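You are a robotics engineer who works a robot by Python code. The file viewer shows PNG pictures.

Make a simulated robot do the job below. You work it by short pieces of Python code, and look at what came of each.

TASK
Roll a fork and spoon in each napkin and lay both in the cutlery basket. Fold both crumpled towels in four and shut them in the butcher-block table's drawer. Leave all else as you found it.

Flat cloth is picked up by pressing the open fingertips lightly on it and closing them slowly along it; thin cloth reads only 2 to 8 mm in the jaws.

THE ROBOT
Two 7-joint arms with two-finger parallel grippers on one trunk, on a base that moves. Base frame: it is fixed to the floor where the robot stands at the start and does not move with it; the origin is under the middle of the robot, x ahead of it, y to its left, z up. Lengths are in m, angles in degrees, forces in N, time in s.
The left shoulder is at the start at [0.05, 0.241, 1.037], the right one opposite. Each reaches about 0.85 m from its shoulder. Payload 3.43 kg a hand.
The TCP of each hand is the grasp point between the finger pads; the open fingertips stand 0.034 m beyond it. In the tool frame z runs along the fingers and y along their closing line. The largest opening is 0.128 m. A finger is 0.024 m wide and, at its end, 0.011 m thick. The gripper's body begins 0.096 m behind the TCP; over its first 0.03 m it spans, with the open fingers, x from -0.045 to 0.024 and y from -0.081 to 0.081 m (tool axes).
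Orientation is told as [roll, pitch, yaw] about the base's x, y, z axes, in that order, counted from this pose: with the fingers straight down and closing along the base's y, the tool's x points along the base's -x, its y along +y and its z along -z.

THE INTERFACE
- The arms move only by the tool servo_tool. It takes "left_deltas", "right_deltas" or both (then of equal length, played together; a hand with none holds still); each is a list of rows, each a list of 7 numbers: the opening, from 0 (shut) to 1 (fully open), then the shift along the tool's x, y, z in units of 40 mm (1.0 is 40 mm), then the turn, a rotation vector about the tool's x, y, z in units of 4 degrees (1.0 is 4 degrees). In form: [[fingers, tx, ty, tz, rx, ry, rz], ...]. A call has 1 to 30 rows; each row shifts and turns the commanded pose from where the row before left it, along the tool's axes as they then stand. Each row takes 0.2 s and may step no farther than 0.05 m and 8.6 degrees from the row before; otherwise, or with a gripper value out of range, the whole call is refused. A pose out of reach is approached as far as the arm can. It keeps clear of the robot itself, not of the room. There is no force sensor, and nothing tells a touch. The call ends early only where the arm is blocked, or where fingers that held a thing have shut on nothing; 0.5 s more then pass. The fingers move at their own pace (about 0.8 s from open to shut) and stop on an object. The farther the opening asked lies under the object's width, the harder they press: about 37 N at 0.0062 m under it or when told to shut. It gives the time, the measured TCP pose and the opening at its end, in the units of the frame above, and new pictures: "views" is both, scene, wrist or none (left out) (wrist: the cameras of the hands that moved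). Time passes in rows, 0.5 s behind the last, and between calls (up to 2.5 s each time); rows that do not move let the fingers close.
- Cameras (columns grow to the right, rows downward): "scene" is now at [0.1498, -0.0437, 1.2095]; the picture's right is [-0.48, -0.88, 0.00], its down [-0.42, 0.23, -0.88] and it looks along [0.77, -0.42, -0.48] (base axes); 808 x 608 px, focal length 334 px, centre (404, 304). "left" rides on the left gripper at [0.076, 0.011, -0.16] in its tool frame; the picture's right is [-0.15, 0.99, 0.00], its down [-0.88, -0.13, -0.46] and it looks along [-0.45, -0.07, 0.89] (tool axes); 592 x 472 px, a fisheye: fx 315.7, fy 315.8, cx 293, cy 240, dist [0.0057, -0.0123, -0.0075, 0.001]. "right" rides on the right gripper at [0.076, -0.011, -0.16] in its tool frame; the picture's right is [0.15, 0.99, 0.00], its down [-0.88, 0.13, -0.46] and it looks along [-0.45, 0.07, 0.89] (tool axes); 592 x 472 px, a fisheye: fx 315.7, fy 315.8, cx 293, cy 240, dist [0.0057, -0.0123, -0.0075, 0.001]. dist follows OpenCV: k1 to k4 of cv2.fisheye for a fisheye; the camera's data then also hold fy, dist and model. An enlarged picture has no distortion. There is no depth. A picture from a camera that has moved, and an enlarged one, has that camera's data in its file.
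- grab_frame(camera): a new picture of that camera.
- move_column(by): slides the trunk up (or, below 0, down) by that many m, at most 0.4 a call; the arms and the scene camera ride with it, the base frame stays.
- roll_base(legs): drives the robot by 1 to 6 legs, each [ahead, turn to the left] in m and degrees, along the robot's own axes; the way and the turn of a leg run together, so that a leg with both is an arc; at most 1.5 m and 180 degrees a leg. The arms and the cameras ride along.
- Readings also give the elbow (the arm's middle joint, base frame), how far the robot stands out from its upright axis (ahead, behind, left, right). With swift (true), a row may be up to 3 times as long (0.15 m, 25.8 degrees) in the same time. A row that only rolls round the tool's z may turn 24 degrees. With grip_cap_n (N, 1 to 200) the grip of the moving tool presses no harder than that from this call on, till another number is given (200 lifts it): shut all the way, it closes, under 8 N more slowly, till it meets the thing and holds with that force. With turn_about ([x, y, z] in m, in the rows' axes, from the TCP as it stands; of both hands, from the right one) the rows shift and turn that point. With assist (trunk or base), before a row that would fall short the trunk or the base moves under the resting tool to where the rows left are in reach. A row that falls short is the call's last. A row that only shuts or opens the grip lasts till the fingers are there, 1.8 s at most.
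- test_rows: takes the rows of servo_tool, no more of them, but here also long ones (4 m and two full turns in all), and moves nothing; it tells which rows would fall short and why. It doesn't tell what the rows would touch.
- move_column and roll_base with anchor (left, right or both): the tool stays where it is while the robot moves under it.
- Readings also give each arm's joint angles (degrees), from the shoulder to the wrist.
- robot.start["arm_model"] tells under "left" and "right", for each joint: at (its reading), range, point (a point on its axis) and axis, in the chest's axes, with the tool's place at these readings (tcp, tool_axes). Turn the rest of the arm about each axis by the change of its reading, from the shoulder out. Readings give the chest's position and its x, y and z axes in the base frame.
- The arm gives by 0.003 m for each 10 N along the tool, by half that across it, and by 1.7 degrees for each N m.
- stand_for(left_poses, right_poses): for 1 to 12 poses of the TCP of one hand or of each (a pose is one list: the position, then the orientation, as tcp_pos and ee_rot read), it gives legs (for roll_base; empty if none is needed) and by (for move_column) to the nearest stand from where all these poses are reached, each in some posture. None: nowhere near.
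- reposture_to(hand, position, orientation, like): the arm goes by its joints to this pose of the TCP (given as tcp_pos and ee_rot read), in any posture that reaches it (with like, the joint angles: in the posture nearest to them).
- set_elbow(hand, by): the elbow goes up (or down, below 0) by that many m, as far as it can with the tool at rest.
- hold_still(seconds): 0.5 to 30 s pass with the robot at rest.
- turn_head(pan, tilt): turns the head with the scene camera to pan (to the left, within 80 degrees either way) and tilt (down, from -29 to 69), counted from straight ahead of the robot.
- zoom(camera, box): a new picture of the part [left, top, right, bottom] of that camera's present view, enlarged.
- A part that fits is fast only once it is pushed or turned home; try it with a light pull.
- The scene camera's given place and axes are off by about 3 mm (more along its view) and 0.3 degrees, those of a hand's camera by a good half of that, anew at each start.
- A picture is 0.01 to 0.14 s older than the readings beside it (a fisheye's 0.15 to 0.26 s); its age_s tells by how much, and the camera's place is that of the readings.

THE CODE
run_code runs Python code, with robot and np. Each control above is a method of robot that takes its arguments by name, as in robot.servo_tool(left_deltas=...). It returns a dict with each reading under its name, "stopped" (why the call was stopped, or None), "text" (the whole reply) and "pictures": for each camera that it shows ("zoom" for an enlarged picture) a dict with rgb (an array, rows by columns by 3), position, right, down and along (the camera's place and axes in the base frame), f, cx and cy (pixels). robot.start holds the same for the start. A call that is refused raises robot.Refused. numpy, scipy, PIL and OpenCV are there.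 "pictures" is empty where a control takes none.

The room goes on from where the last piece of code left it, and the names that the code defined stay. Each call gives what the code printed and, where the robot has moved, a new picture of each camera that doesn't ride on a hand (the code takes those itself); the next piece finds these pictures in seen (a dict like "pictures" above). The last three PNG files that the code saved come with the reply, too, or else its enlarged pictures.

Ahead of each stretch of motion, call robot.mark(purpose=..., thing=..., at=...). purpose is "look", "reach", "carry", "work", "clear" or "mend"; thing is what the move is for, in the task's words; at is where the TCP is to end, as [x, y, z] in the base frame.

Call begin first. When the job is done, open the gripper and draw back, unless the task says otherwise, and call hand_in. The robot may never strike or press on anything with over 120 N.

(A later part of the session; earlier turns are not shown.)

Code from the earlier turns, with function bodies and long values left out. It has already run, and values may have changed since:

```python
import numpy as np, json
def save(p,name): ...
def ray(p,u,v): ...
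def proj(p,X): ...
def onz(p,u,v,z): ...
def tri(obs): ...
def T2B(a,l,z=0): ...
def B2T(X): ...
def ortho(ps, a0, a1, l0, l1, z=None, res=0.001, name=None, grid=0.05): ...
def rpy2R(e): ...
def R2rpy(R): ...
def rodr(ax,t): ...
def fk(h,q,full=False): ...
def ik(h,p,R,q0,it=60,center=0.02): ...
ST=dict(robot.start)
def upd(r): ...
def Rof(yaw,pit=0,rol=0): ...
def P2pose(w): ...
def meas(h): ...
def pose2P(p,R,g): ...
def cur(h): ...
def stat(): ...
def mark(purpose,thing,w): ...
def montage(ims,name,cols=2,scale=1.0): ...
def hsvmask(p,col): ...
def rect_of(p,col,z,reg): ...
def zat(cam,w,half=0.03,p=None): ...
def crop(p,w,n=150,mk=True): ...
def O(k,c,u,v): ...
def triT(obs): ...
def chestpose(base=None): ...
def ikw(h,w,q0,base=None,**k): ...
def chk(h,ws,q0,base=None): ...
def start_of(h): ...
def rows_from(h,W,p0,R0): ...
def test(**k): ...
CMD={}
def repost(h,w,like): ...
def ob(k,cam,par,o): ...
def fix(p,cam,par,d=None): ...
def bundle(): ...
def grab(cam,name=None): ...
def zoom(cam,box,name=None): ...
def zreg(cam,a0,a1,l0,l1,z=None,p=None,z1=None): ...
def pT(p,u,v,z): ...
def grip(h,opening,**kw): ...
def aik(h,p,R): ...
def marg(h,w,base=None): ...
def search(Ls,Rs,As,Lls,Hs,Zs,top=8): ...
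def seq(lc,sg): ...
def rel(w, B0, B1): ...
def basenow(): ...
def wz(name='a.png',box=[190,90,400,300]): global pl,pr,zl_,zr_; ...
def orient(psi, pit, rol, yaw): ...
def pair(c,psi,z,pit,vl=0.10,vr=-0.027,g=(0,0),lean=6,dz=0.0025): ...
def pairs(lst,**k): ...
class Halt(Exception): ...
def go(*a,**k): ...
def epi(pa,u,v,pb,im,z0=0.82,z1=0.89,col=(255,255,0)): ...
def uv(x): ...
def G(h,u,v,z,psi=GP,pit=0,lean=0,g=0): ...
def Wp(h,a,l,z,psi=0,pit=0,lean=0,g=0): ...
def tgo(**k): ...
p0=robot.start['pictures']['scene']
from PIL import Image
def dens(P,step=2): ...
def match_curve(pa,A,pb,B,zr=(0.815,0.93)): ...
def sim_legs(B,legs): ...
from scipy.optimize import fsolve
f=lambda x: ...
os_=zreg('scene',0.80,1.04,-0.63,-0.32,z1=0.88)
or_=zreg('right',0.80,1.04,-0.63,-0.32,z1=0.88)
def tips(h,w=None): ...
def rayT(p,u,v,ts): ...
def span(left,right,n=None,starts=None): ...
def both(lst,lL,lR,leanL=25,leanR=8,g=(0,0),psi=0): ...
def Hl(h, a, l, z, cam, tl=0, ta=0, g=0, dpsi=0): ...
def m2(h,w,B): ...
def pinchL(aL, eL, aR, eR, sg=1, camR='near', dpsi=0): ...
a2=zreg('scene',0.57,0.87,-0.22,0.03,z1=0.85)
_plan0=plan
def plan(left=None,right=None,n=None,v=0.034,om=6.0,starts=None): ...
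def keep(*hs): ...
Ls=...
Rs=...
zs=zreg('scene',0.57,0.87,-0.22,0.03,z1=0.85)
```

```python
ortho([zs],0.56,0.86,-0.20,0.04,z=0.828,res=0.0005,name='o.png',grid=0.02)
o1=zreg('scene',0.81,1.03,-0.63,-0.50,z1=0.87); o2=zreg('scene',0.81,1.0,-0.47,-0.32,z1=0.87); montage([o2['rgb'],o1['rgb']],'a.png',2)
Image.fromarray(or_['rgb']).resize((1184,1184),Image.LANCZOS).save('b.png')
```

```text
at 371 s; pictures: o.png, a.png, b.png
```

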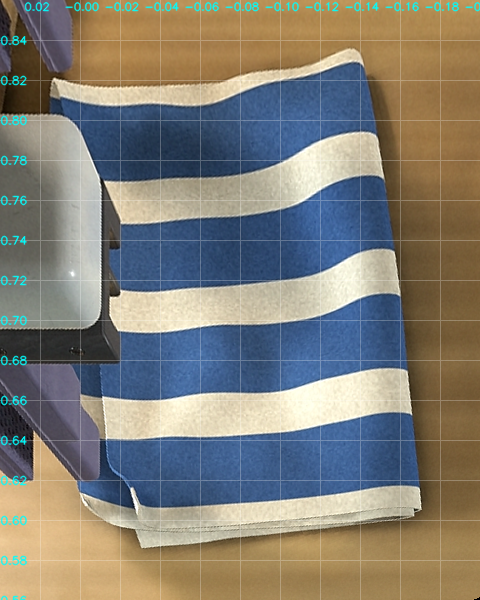

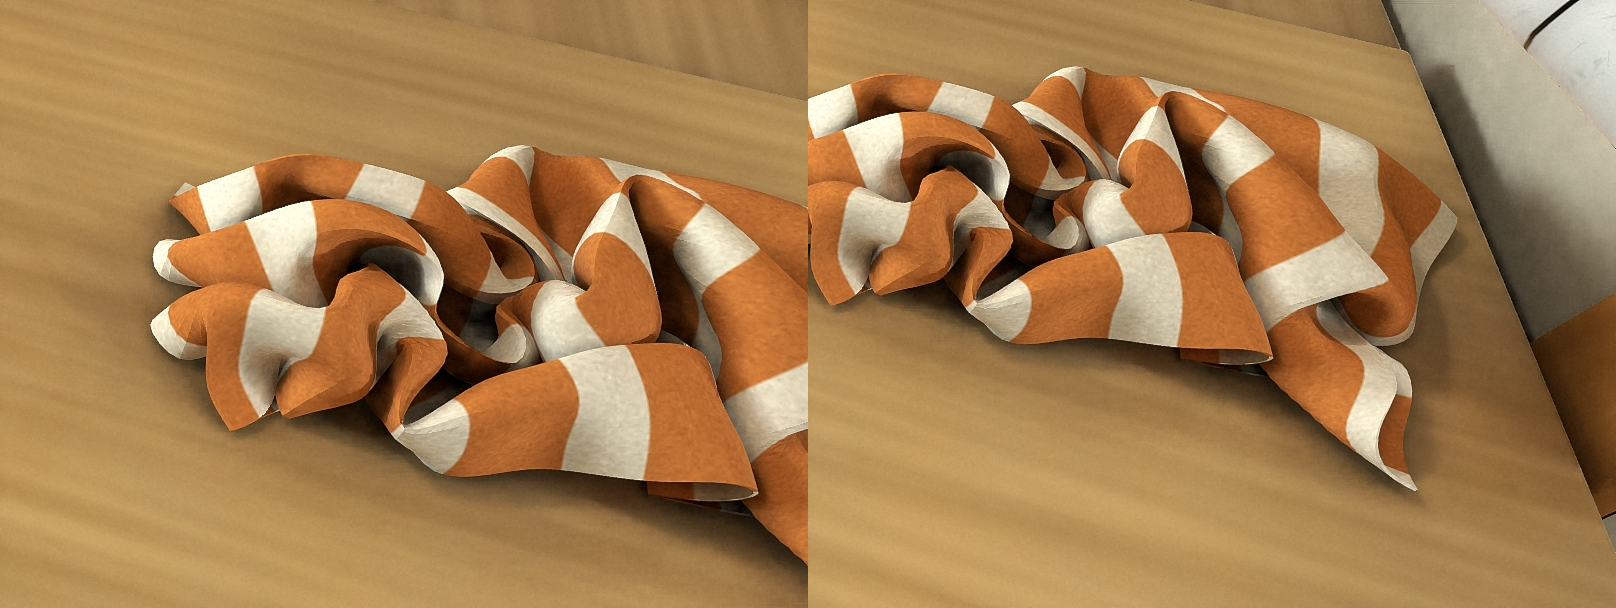

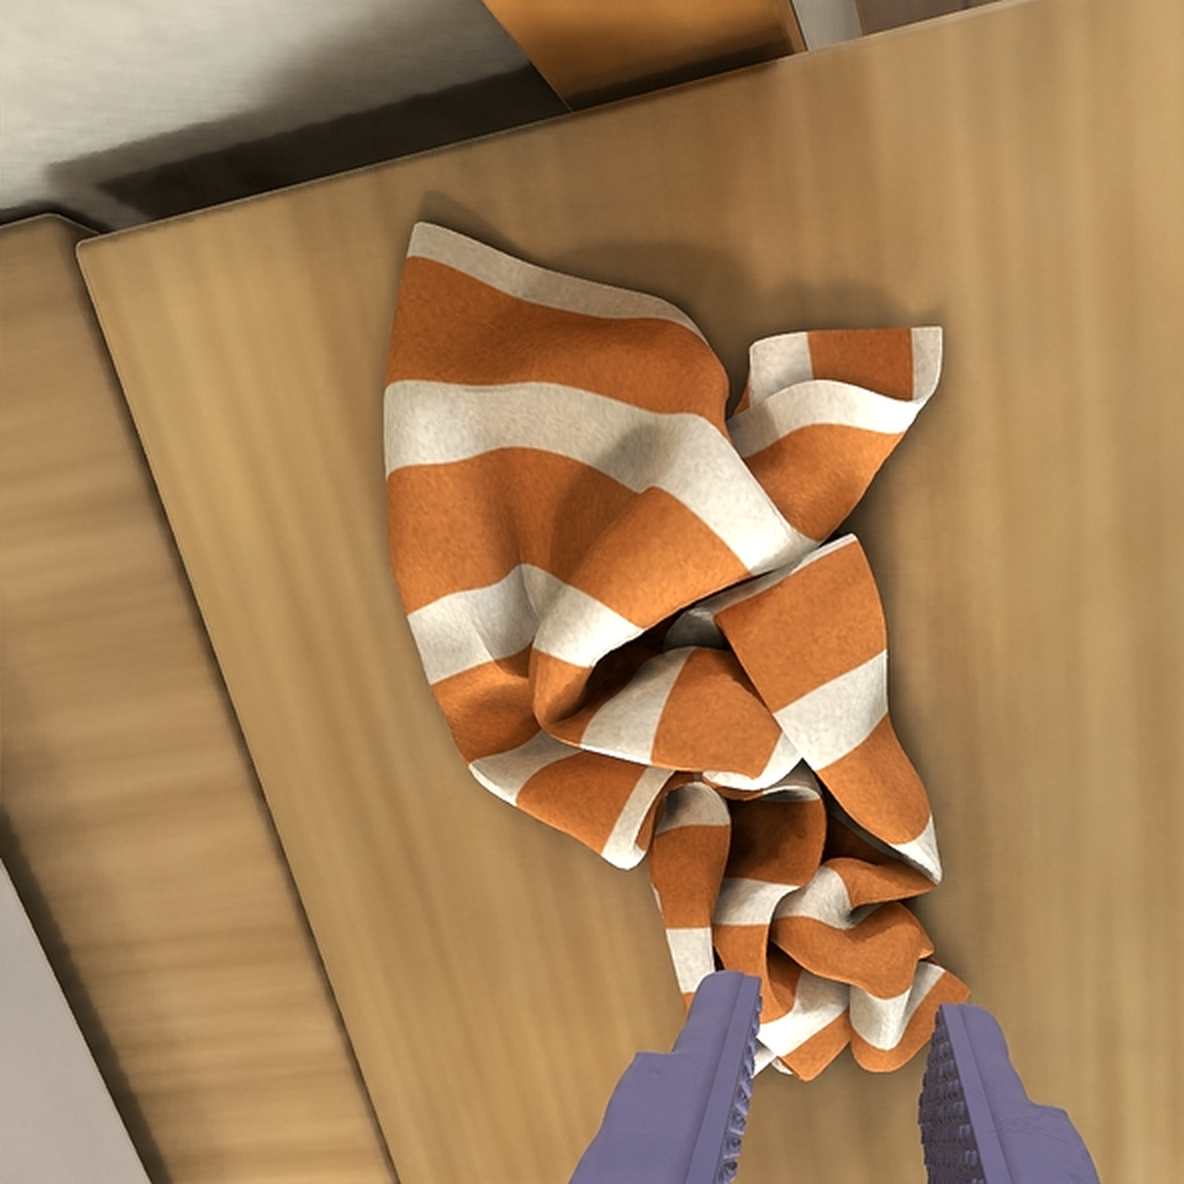

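```python
print('O1',triT([(o1,609,490),(or_,470,164),(os_,564,462)]))
print('selvage end on long edge',triT([(o1,601,472),(or_,456,164)]))
print('orange end on long edge',triT([(o1,603,396),(or_,404,166)]))
print('white end',triT([(o1,592,362),(or_,378,172)]))
print('turn of selvage',triT([(o1,563,458),(or_,460,201)]))
print('top selvage edge'); _=match_curve(o1,[(575,450),(572,420),(586,390),(590,368)],or_,[(460,201),(440,198),(420,190),(400,192),(380,203),(365,213)],zr=(0.815,0.87))
oc=zat('scene',(0.85,-0.555,0.825),0.04); save(oc,'z.png')
ortho([or_],0.80,0.92,-0.62,-0.50,z=0.826,res=0.0002,name='o.png',grid=0.01)
ps=grab('scene')
print('casing',pT(p0,768/1.5,712/1.5,0.0),pT(p0,795/1.5,713/1.5,0.0),pT(p0,838/1.5,710/1.5,0.0))
```

```text
O1 ([0.8277, -0.5606, 0.8258], [0.0002, 0.0004, 0.0002])
selvage end on long edge ([0.8362, -0.5621, 0.8237], [0.0008, 0.0008])
orange end on long edge ([0.8658, -0.5642, 0.8325], [0.0008, 0.0008])
white end ([0.8815, -0.564, 0.8328], [0.0006, 0.0006])
turn of selvage ([0.8342, -0.5443, 0.8289], [0.001, 0.001])
top selvage edge
(575, 450) (0.0012, 0, [0.8338, -0.5431, 0.8363])
(572, 420) (0.0, 10, [0.8458, -0.5453, 0.8375])
(586, 390) (0.0, 22, [0.8589, -0.5503, 0.8416])
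(590, 368) (0.0001, 28, [0.8652, -0.5496, 0.8472])
casing [ 0.8681 -0.5831  0.    ] [ 0.8508 -0.6502  0.    ] [ 0.8348 -0.7641  0.    ]
at 371 s; pictures: z.png, o.png
```

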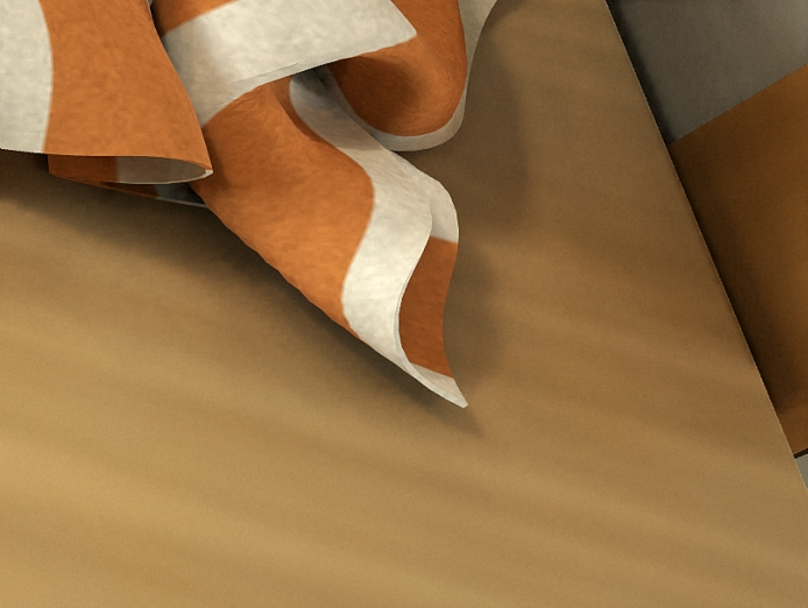

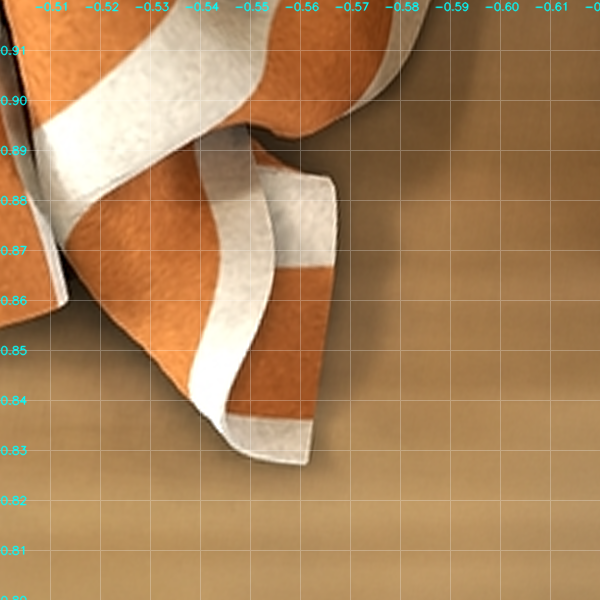

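```python
def vline(obs):
    A=[];b=[]
    for p,u,v in obs:
        o=B2T(np.array(p['position'])); X=np.array(pT(p,u,v,0.5)); d=X[:2]-o[:2]; n=np.array([-d[1],d[0]])/np.linalg.norm(d); A.append(n); b.append(n@o[:2])
    return np.linalg.lstsq(np.array(A),np.array(b),rcond=None)[0].round(3)
print('casing far edge',vline([(or_,285,54),(os_,620,320)]),vline([(or_,285,54),(o1,725,345)]))
print('casing near edge',vline([(or_,402,25),(os_,682,438)]))
print('jamb far side',vline([(or_,432,15),(os_,762,572)]))
B=basenow()
for yawpsi,pit in [(-5,0),(-5,-10),(-25,-5),(-40,0)]:
    w=Wp('right',0.836,-0.563,0.822,yawpsi,pit,0,0.034); p,R=P2pose(np.array(w))
    print(yawpsi,pit,'cam',B2T(p+R@[0.076,-0.011,-0.16]).round(3),[ (hd,m2('right',w,(B[0],B[1],hd,1.168))) for hd in (0,-10,-20)])
```

```text
casing far edge [ 0.938 -0.645] [ 0.935 -0.64 ]
casing near edge [ 0.864 -0.648]
jamb far side [ 0.864 -0.76 ]
-5 0 cam [ 0.84  -0.64   1.016] [(0, 40), (-10, 38), (-20, 33)]
-5 -10 cam [ 0.807 -0.637  1.015] [(0, 45), (-10, 45), (-20, 45)]
-25 -5 cam [ 0.798 -0.629  1.016] [(0, 41), (-10, 41), (-20, 40)]
-40 0 cam [ 0.796 -0.628  1.016] [(0, 40), (-10, 38), (-20, 33)]
at 371 s; pictures: none, as the robot has not moved
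```

```python
B=basenow()
f=lambda x: np.array(sim_legs(B[:3],[[x[0],4],[0,-B[2]-4-10],[x[1],10]])[:2])-[0.215,-0.315]
x=fsolve(f,[-0.27,0.2]); legs=[[float(x[0]),4],[0,float(-B[2]-14)],[float(x[1]),10]]; print(legs,sim_legs(B[:3],legs[:1]))
w=Wp('right',0.835,-0.565,0.824,0,-1.5,-14,0.036); print(m2('right',w,(0.215,-0.315,0,1.168)),tips('right',w))
mark('reach','orange towel corner',w)
r=upd(robot.roll_base(legs=legs)); print(r['stopped']); stat()
```

```text
[[-0.24412658658341418, 4], [0, -35.7], [0.13660001600994656, 10]] (np.float64(0.07909244088302378), np.float64(-0.30310962928978524), np.float64(25.7))
34 {(1, 1): [0.8169, -0.5766, 0.8264], (1, -1): [0.8171, -0.5534, 0.8206], (-1, 1): [0.8529, -0.5766, 0.8274], (-1, -1): [0.8531, -0.5534, 0.8216]}
None
left [0.7533, -0.2908, 0.8748, 158.5191, -3.0266, -3.2332, 0.0164] [94.8, 10.0, -102.7, 70.9, 97.5, -76.0, -142.4]
right [0.5771, -0.2343, 0.8747, -20.7, -0.0353, 0.0935, 0.0178] [98.7, -0.3, -103.0, 94.4, 97.8, -76.4, 114.3]
base [ 0.217 -0.312] 0.7 chest z 1.1701 t 375.6 out [0.62, 0.28, 0.34, 0.29]
at 376 s; pictures: scene
```

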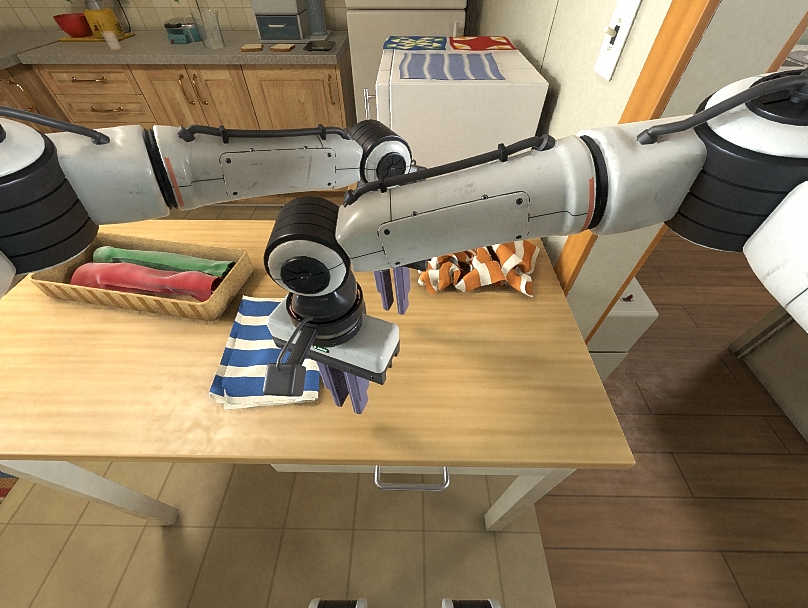

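```python
Rs=[Wp('right',0.60,-0.40,0.90,-70,0,0,0.03),Wp('right',0.73,-0.53,0.885,-22,-3,-10,0.036),Wp('right',0.833,-0.564,0.848,0,-1.5,-14,0.036)]
Ls=[Wp('left',0.74,-0.22,0.93,-78,0,5,0.03),Wp('left',0.72,-0.18,0.97,-45,0,30,0.045),Wp('left',0.70,-0.18,0.99,-25,0,55,0.05)]
print([m2('right',w,basenow()) for w in Rs],[m2('left',w,basenow()) for w in Ls])
tgo(left=Ls,right=Rs,starts=keep())
zr=zoom('right',[200,110,390,290],'r.png')
zs=zat('scene',(0.84,-0.555,0.83),0.06); save(zs,'z.png')
```

```text
[30, 32, 33] [32, 23, 23]
stale left
stale right
left 22 rows -> [0.7, -0.1802, 0.9907, -128.8685, 30.7875, -47.9847, 0.0482] err [-0.0, -0.0002, 0.0007] [87.3, 40.3, -89.8, 63.9, 143.7, -90.3, -93.2]
right 22 rows -> [0.8331, -0.564, 0.8484, 90.0926, -1.5744, -14.1028, 0.0358] err [0.0001, -0.0, 0.0004] [92.3, 20.1, -109.1, 53.4, 90.1, -83.2, -55.5]
at 380 s; pictures: scene, r.png, z.png
```

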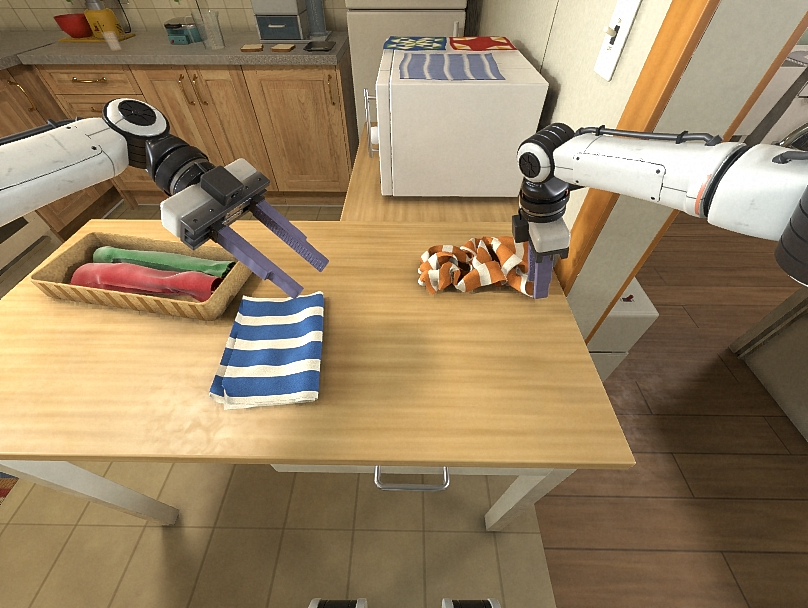

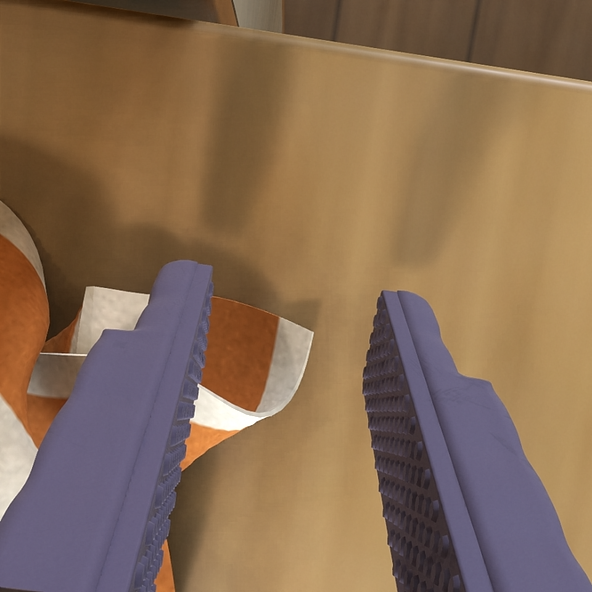

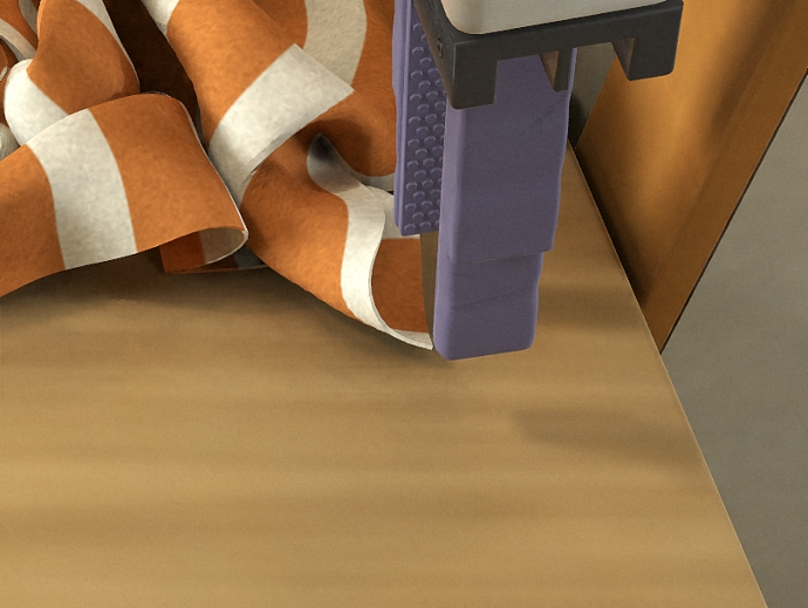

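```python
print('O1',triT([(zs,433,349),(zr,313,333)]))
go(right=[Wp('right',0.834,-0.563,0.8215,0,-1.2,-13,0.036)],n=[4],starts=keep('right'))
z0=zoom('right',[230,130,360,260])
go(right=[Wp('right',0.836,-0.563,0.8208,0,-1.5,-13,0.018),Wp('right',0.837,-0.563,0.8212,0,-2,-13,0.0)],n=[4,4],starts=keep('right')); grip('right',0)
z1=zoom('right',[230,130,360,260]); montage([z0['rgb'],z1['rgb']],'a.png',2)
zs=zat('scene',(0.84,-0.555,0.83),0.06); save(zs,'z.png')
```

```text
O1 ([0.8302, -0.5619, 0.8232], [0.0, 0.0])
right 4 rows -> [0.8352, -0.5629, 0.8239, 89.9946, -1.2649, -13.1034, 0.0358] err [0.0012, 0.0001, 0.0024] [89.2, 19.2, -108.4, 50.2, 89.6, -81.1, -56.9]
right 8 rows -> [0.8381, -0.5615, 0.8242, 89.8886, -2.1196, -12.9132, 0.002] err [0.0011, 0.0015, 0.003] [89.2, 19.3, -108.3, 50.7, 89.1, -80.4, -56.3]
grip [0.002]
at 384 s; pictures: scene, a.png, z.png
```

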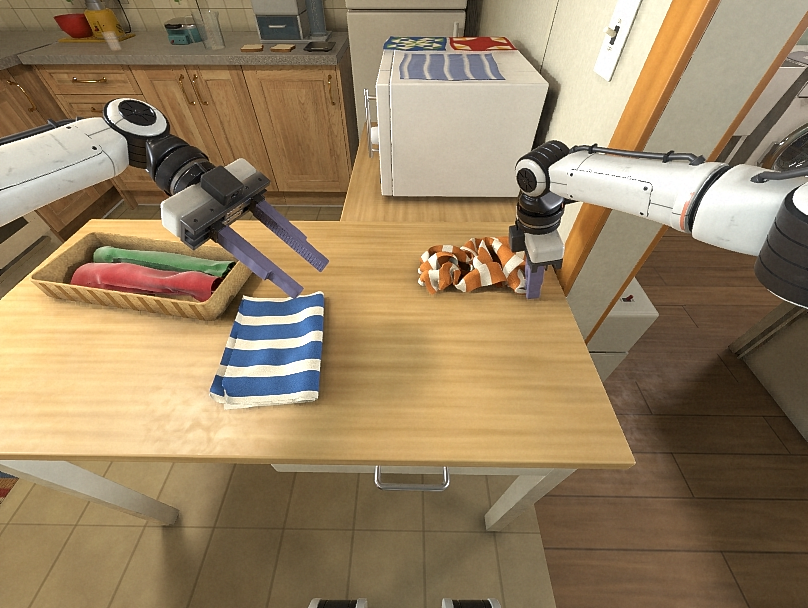

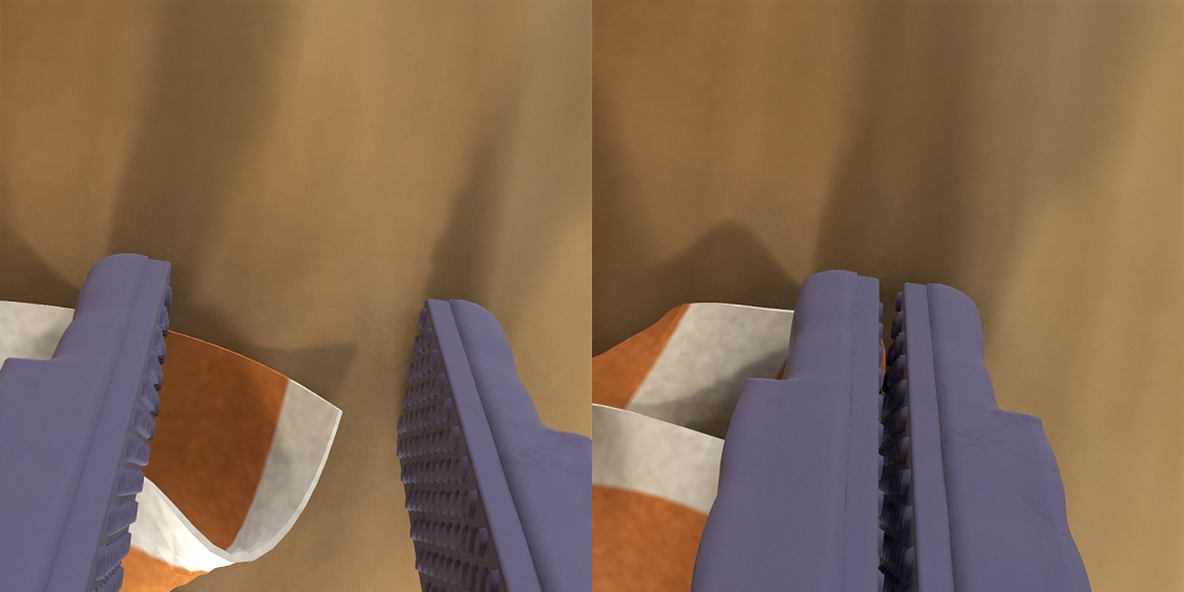

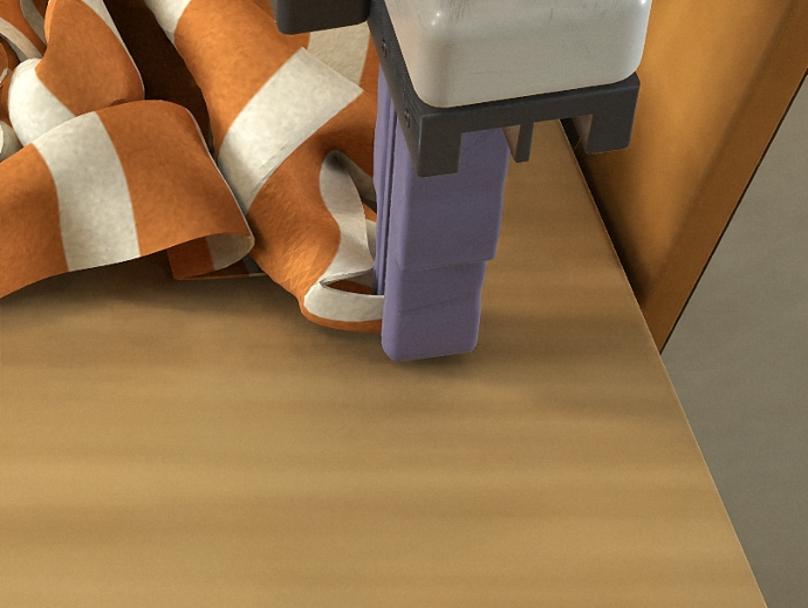

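```python
Rs=[Wp('right',0.828,-0.558,0.87,0,-5,-13,0),Wp('right',0.79,-0.51,1.03,10,-15,-8,0),Wp('right',0.73,-0.47,1.20,30,-28,0,0),Wp('right',0.65,-0.46,1.205,50,-35,0,0)]
print([m2('right',w,basenow()) for w in Rs])
mark('work','orange towel',Rs[-1])
tgo(right=Rs,n=[3,6,6,4],starts=keep('right'))
upd(robot.hold_still(seconds=1.0))
print(ST['right_grip_width'])
pr=grab('right'); pl=grab('left'); montage([pl['rgb'],pr['rgb']],'w.png',2)
zs=zreg('scene',0.62,0.85,-0.58,-0.32,z=0.82,z1=1.15); save(zs,'z.png')
```

```text
[33, 33, 33, 34]
right 19 rows -> [0.6498, -0.4599, 1.2047, 133.9715, -24.4452, 26.0107, 0.002] err [-0.0002, 0.0001, -0.0003] [121.9, 57.9, -77.1, 110.6, 115.1, -85.0, -77.0]
0.002
at 391 s; pictures: scene, w.png, z.png
```

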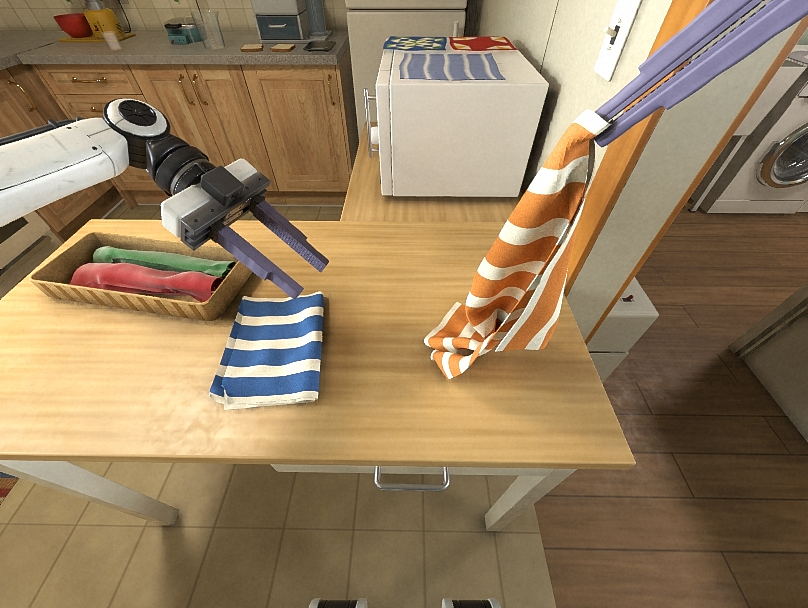

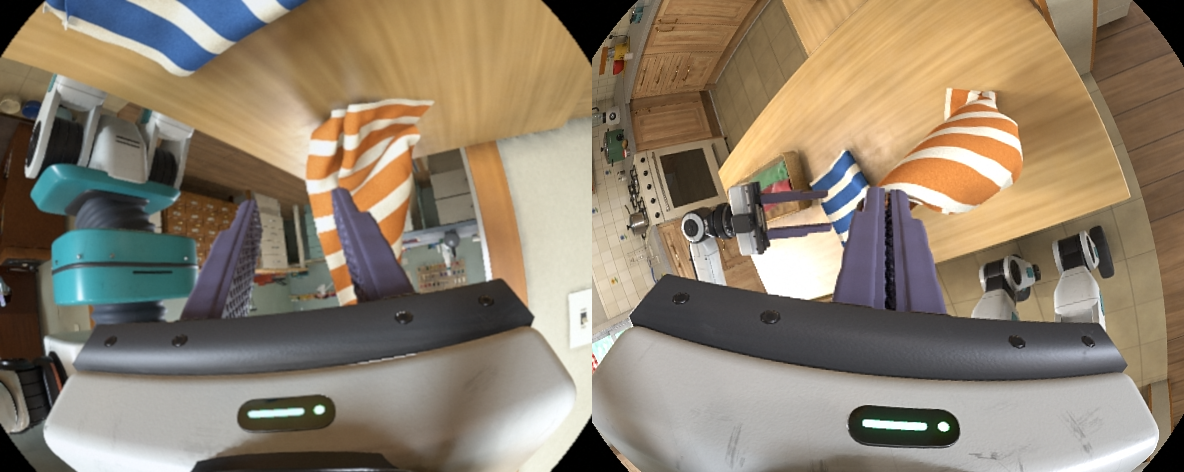

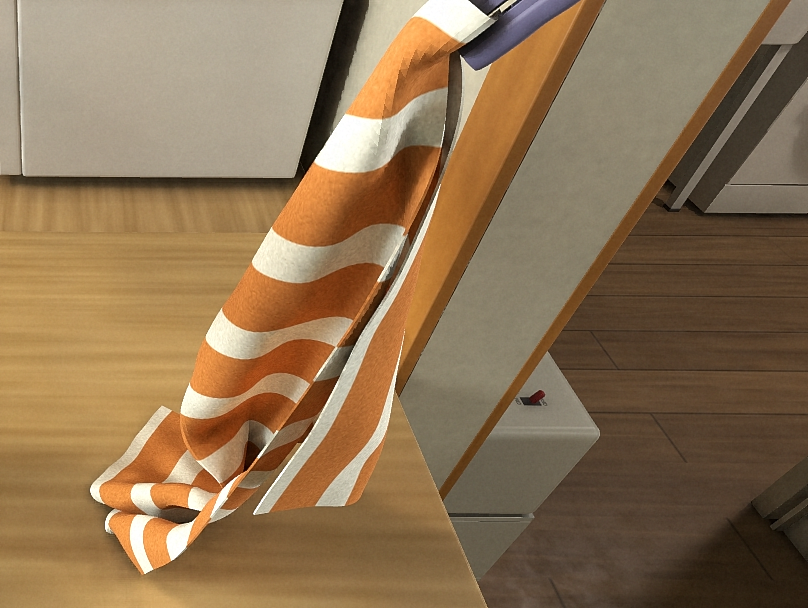

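```python
zs=zoom('scene',[450,270,580,380]); zl=zoom('left',[270,80,450,260]); zr=zoom('right',[290,90,450,250])
im=np.ascontiguousarray(zl['rgb']).copy(); im2=np.ascontiguousarray(zr['rgb']).copy()
ps=grab('scene')
epi(ps,496,351,zl,im,0.86,0.96); epi(ps,496,351,zr,im2,0.86,0.96)
for z in (0.88,0.90,0.92): print(z,pT(ps,496,351,z))
save(zs,'z.png'); montage([im,im2],'a.png',2)
```

```text
0.88 [ 0.662  -0.4465  0.88  ]
0.9 [ 0.6483 -0.4401  0.9   ]
0.92 [ 0.6346 -0.4337  0.92  ]
at 393 s; pictures: z.png, a.png
```

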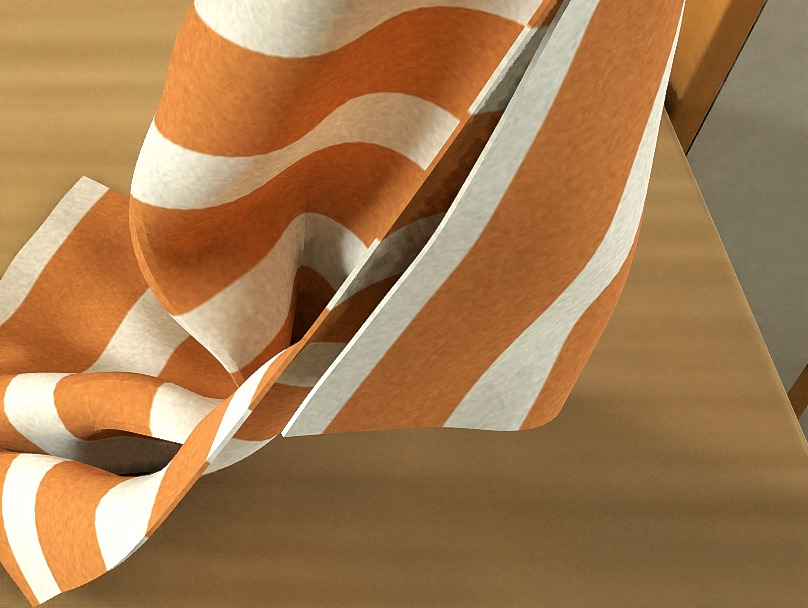

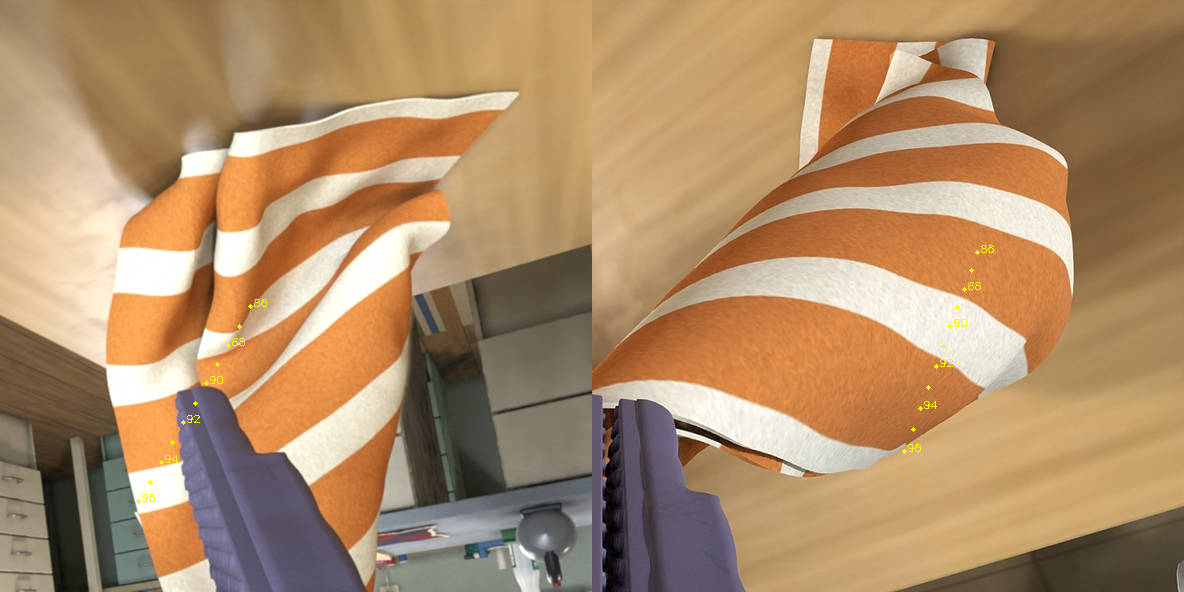

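```python
Rs=[Wp('right',0.625,-0.475,1.185,40,-32,-8,0),Wp('right',0.575,-0.505,1.172,30,-28,-18,0)]
Ls=[Wp('left',0.63,-0.25,0.965,-3,0,60,0.05),Wp('left',0.565,-0.33,0.925,15,0,64,0.05)]
print([m2('right',w,basenow()) for w in Rs],[m2('left',w,basenow()) for w in Ls])
mark('reach','orange towel corner',Ls[-1])
tgo(left=Ls,right=Rs,n=[5,5],starts=keep())
upd(robot.hold_still(seconds=1.5))
pr=grab('right'); pl=grab('left'); montage([pl['rgb'],pr['rgb']],'w.png',2)
zs=zreg('scene',0.54,0.70,-0.56,-0.36,z=0.83,z1=1.0); save(zs,'z.png')
```

```text
[22, 2] [36, 9]
left 10 rows -> [0.5651, -0.3299, 0.9248, -58.5362, -28.0371, -60.1038, 0.0482] err [0.0001, 0.0001, -0.0002] [69.9, 59.0, -98.6, 134.6, 54.1, -15.9, 11.0]
right 10 rows -> [0.5759, -0.5044, 1.1718, 116.3709, -32.8603, -2.6373, 0.002] err [0.0009, 0.0006, -0.0002] [137.6, 51.9, -82.4, 131.9, 109.4, -101.1, -33.8]
at 398 s; pictures: scene, w.png, z.png
```

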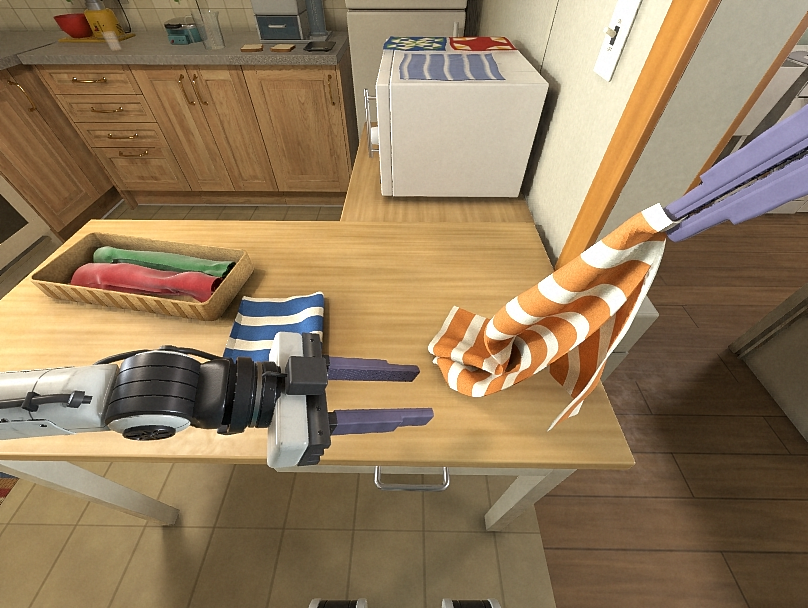

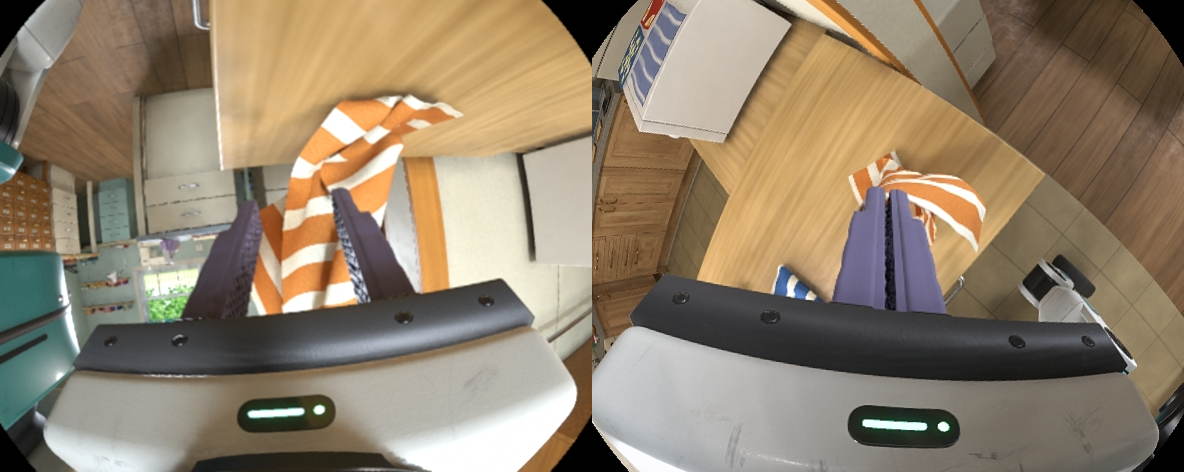

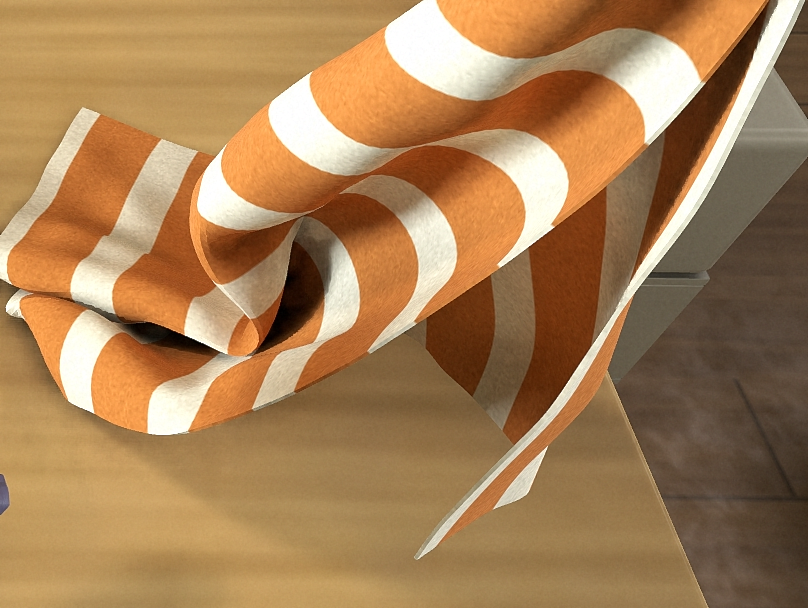

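```python
zs=zoom('scene',[520,370,620,445]); zl=zoom('left',[215,165,315,265]); zr=zoom('right',[320,180,420,280])
montage([zs['rgb'],zl['rgb'],zr['rgb']],'a.png',3)
```

```text
at 398 s; pictures: none, as the robot has not moved
```

```python
montage([zs['rgb'],zl['rgb']],'b.png',2); save(zr,'r.png'); print(zs['rgb'].shape)
```

```text
(608, 808, 3)
at 398 s; pictures: b.png, r.png
```

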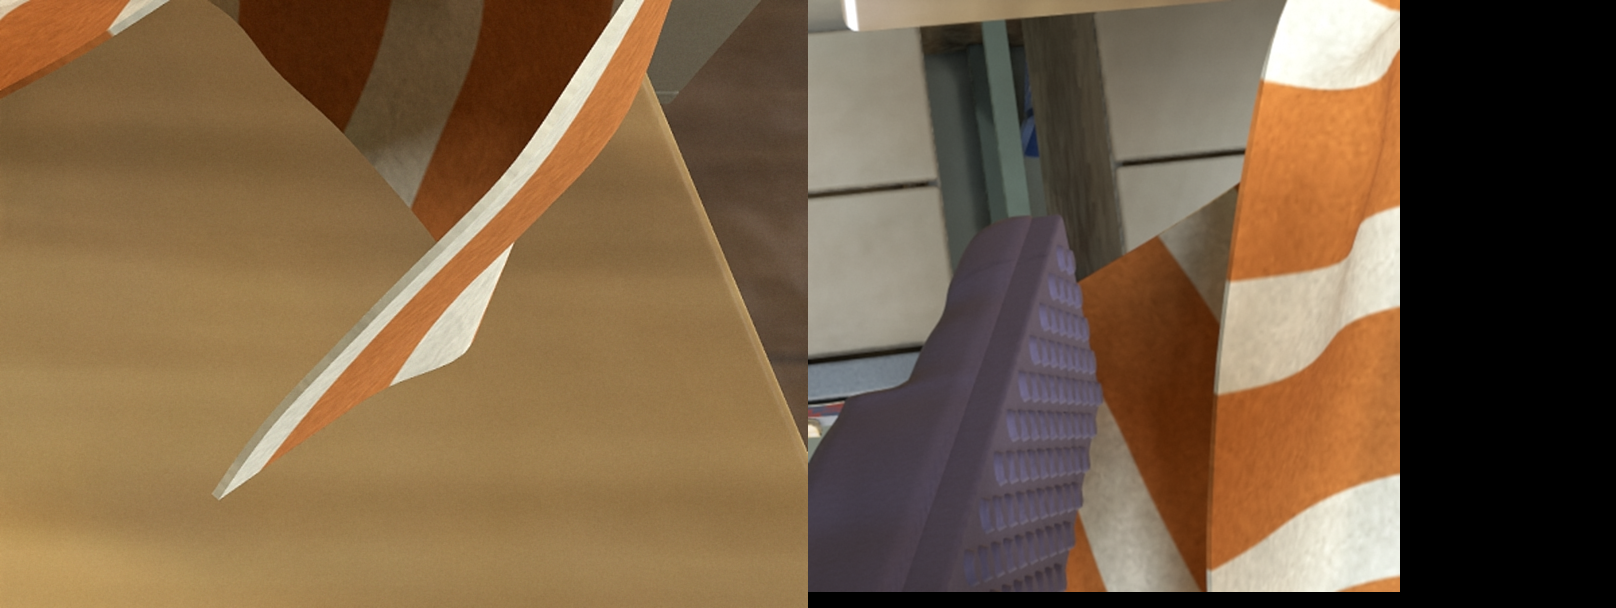

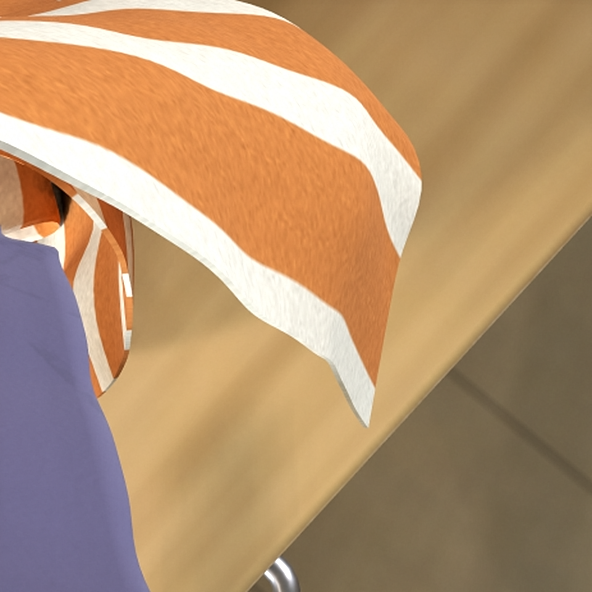

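```python
print('O2',triT([(zs,218,498),(zr,369,428)]))
print('selvage end',triT([(zs,262,469),(zr,375,388)]))
print('orange end',triT([(zs,391,385),(zr,400,258)]))
print('white end',triT([(zs,466,351),(zr,421,186)]))
_=match_curve(zs,[(270,428),(350,345),(430,255),(510,170),(570,85)],zr,[(369,428),(330,360),(250,315),(200,265),(130,215),(0,150)],zr=(0.86,1.1))
```

```text
O2 ([0.5209, -0.4733, 0.9227], [0.0008, 0.0008])
selvage end ([0.5261, -0.4816, 0.9208], [0.0006, 0.0006])
orange end ([0.5431, -0.5088, 0.9118], [0.0005, 0.0005])
white end ([0.5514, -0.5251, 0.9059], [0.0005, 0.0005])
(270, 428) (0.0, 17, [0.5274, -0.4785, 0.9334])
(350, 345) (0.0, 27, [0.5307, -0.4838, 0.9536])
(430, 255) (0.0001, 39, [0.5346, -0.489, 0.9728])
(510, 170) (0.0001, 47, [0.5362, -0.492, 0.9934])
(570, 85) (0.0001, 58, [0.5392, -0.494, 1.0098])
at 398 s; pictures: none, as the robot has not moved
```

```python
Ls=[Wp('left',0.535,-0.42,0.935,12,0,69,0.05),Wp('left',0.529,-0.491,0.930,12,0,72,0.05)]
print([m2('left',w,basenow()) for w in Ls])
mark('reach','orange towel corner',Ls[-1])
tgo(left=Ls,n=[3,4],starts=keep('left'))
zl=zoom('left',[215,130,375,290]); zs=zoom('scene',[490,360,620,460]); montage([zs['rgb'],zl['rgb']],'a.png',2)
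```

```text
[11, 12]
left 7 rows -> [0.5297, -0.491, 0.9299, -56.0953, -32.1521, -68.3523, 0.0482] err [0.0007, 0.0, -0.0001] [45.8, 27.5, -82.6, 125.5, 25.7, -30.8, 24.9]
at 399 s; pictures: scene, a.png
```

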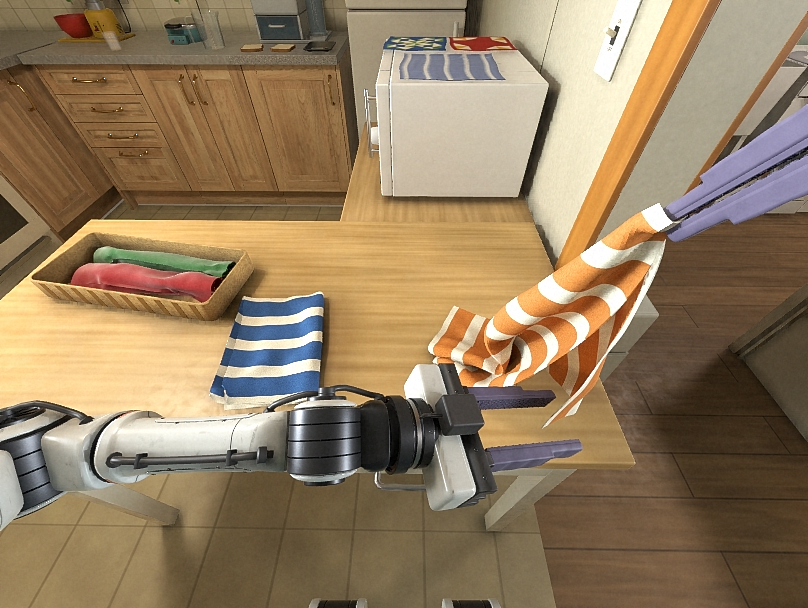

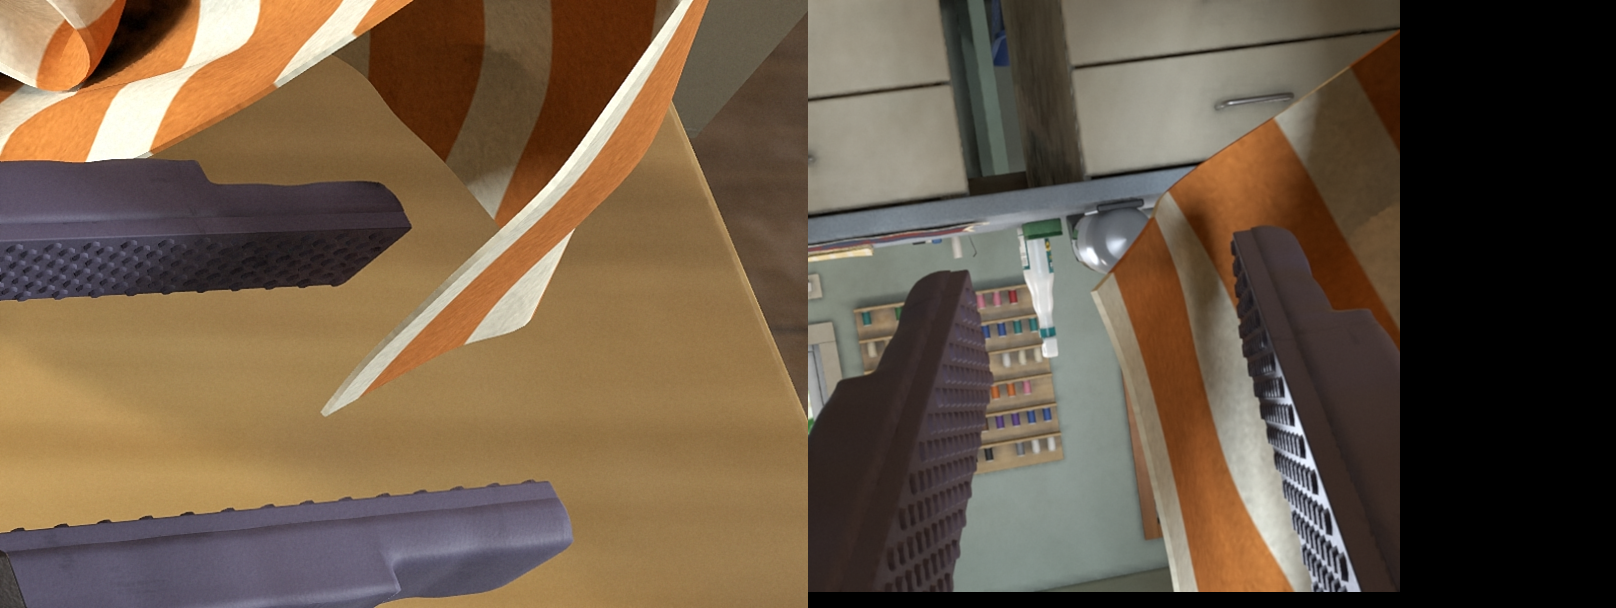

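```python
go(left=[Wp('left',0.531,-0.491,0.930,12,0,72,0.0)],n=[5],starts=keep('left')); grip('left',0)
Ls=[Wp('left',0.57,-0.39,1.04,8,-5,60,0),Wp('left',0.63,-0.28,1.19,3,-20,38,0),Wp('left',0.66,-0.245,1.31,0,-33,15,0)]
Rs=[Wp('right',0.61,-0.50,1.235,20,-30,-10,0),Wp('right',0.645,-0.495,1.29,8,-32,-3,0),Wp('right',0.66,-0.495,1.31,0,-33,2,0)]
print([m2('left',w,basenow()) for w in Ls],[m2('right',w,basenow()) for w in Rs],span(Ls,Rs).max())
mark('work','orange towel',Ls[-1])
tgo(left=Ls,right=Rs,starts=keep())
upd(robot.hold_still(seconds=1.0))
print(ST['left_grip_width'],ST['right_grip_width'])
pr=grab('right'); pl=grab('left'); montage([pl['rgb'],pr['rgb']],'w.png',2)
```

```text
left 5 rows -> [0.5316, -0.491, 0.9299, -56.0544, -32.129, -68.3576, 0.002] err [0.0006, -0.0, -0.0001] [46.2, 27.6, -82.6, 125.2, 26.2, -30.5, 24.8]
grip [0.002]
[11, 29, 25] [13, 16, 16] 0.25
left 16 rows -> [0.6599, -0.2456, 1.3099, -90.0241, -32.8603, -15.1884, 0.002] err [-0.0001, -0.0006, -0.0001] [132.8, 29.8, -73.7, 91.9, 106.7, -96.5, -24.0]
right 16 rows -> [0.6598, -0.4939, 1.3103, 89.9061, -33.1868, 1.97, 0.002] err [-0.0002, 0.0011, 0.0003] [141.4, 40.2, -83.3, 94.8, 106.8, -105.6, -31.1]
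0.002 0.002
at 406 s; pictures: scene, w.png
```

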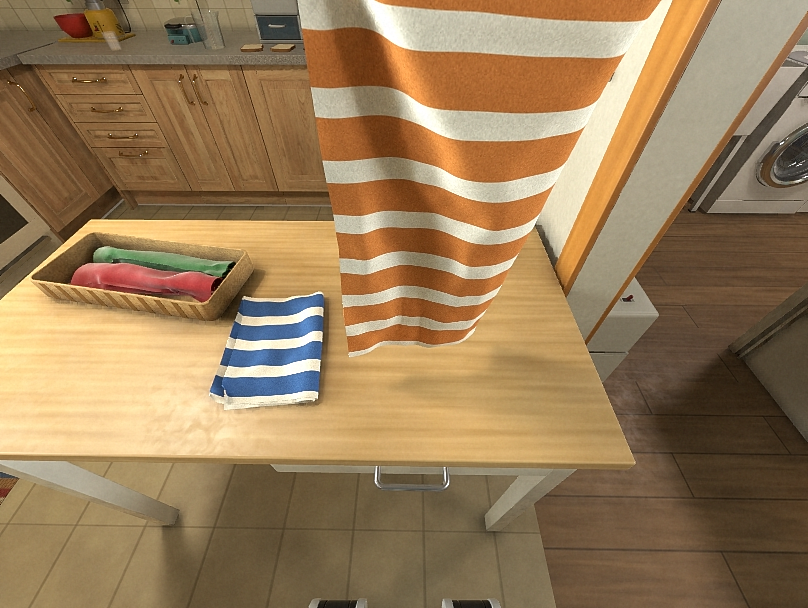

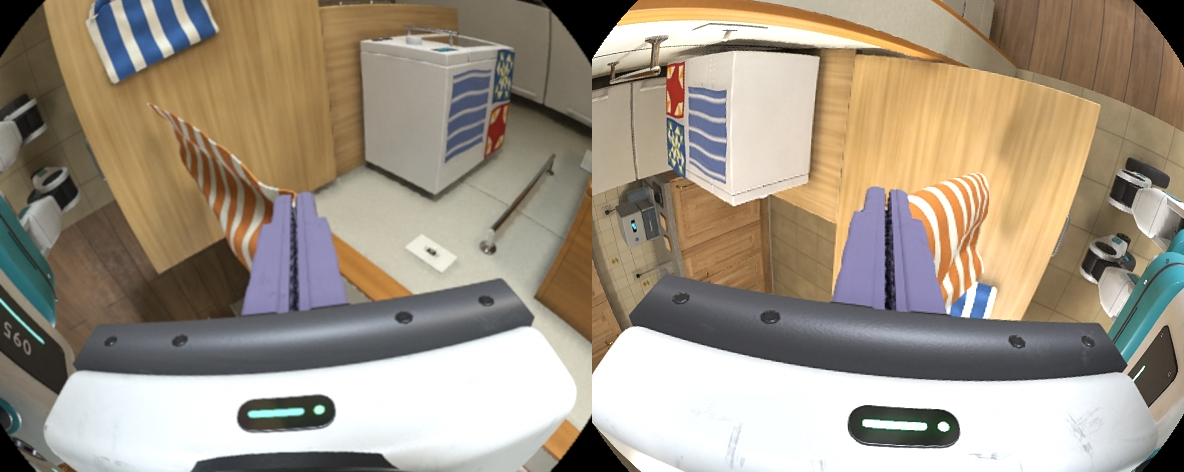

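```python
robot.mark(purpose='look',thing='orange towel corner',at=list(map(float,T2B(0.66,-0.495,1.31))))
upd(robot.turn_head(pan=-8,tilt=30))
zs=zat('scene',(0.66,-0.47,1.26),0.10); save(zs,'z.png')
zr=zoom('right',[250,140,420,320],'r.png')
```

```text
at 409 s; pictures: scene, z.png, r.png
```

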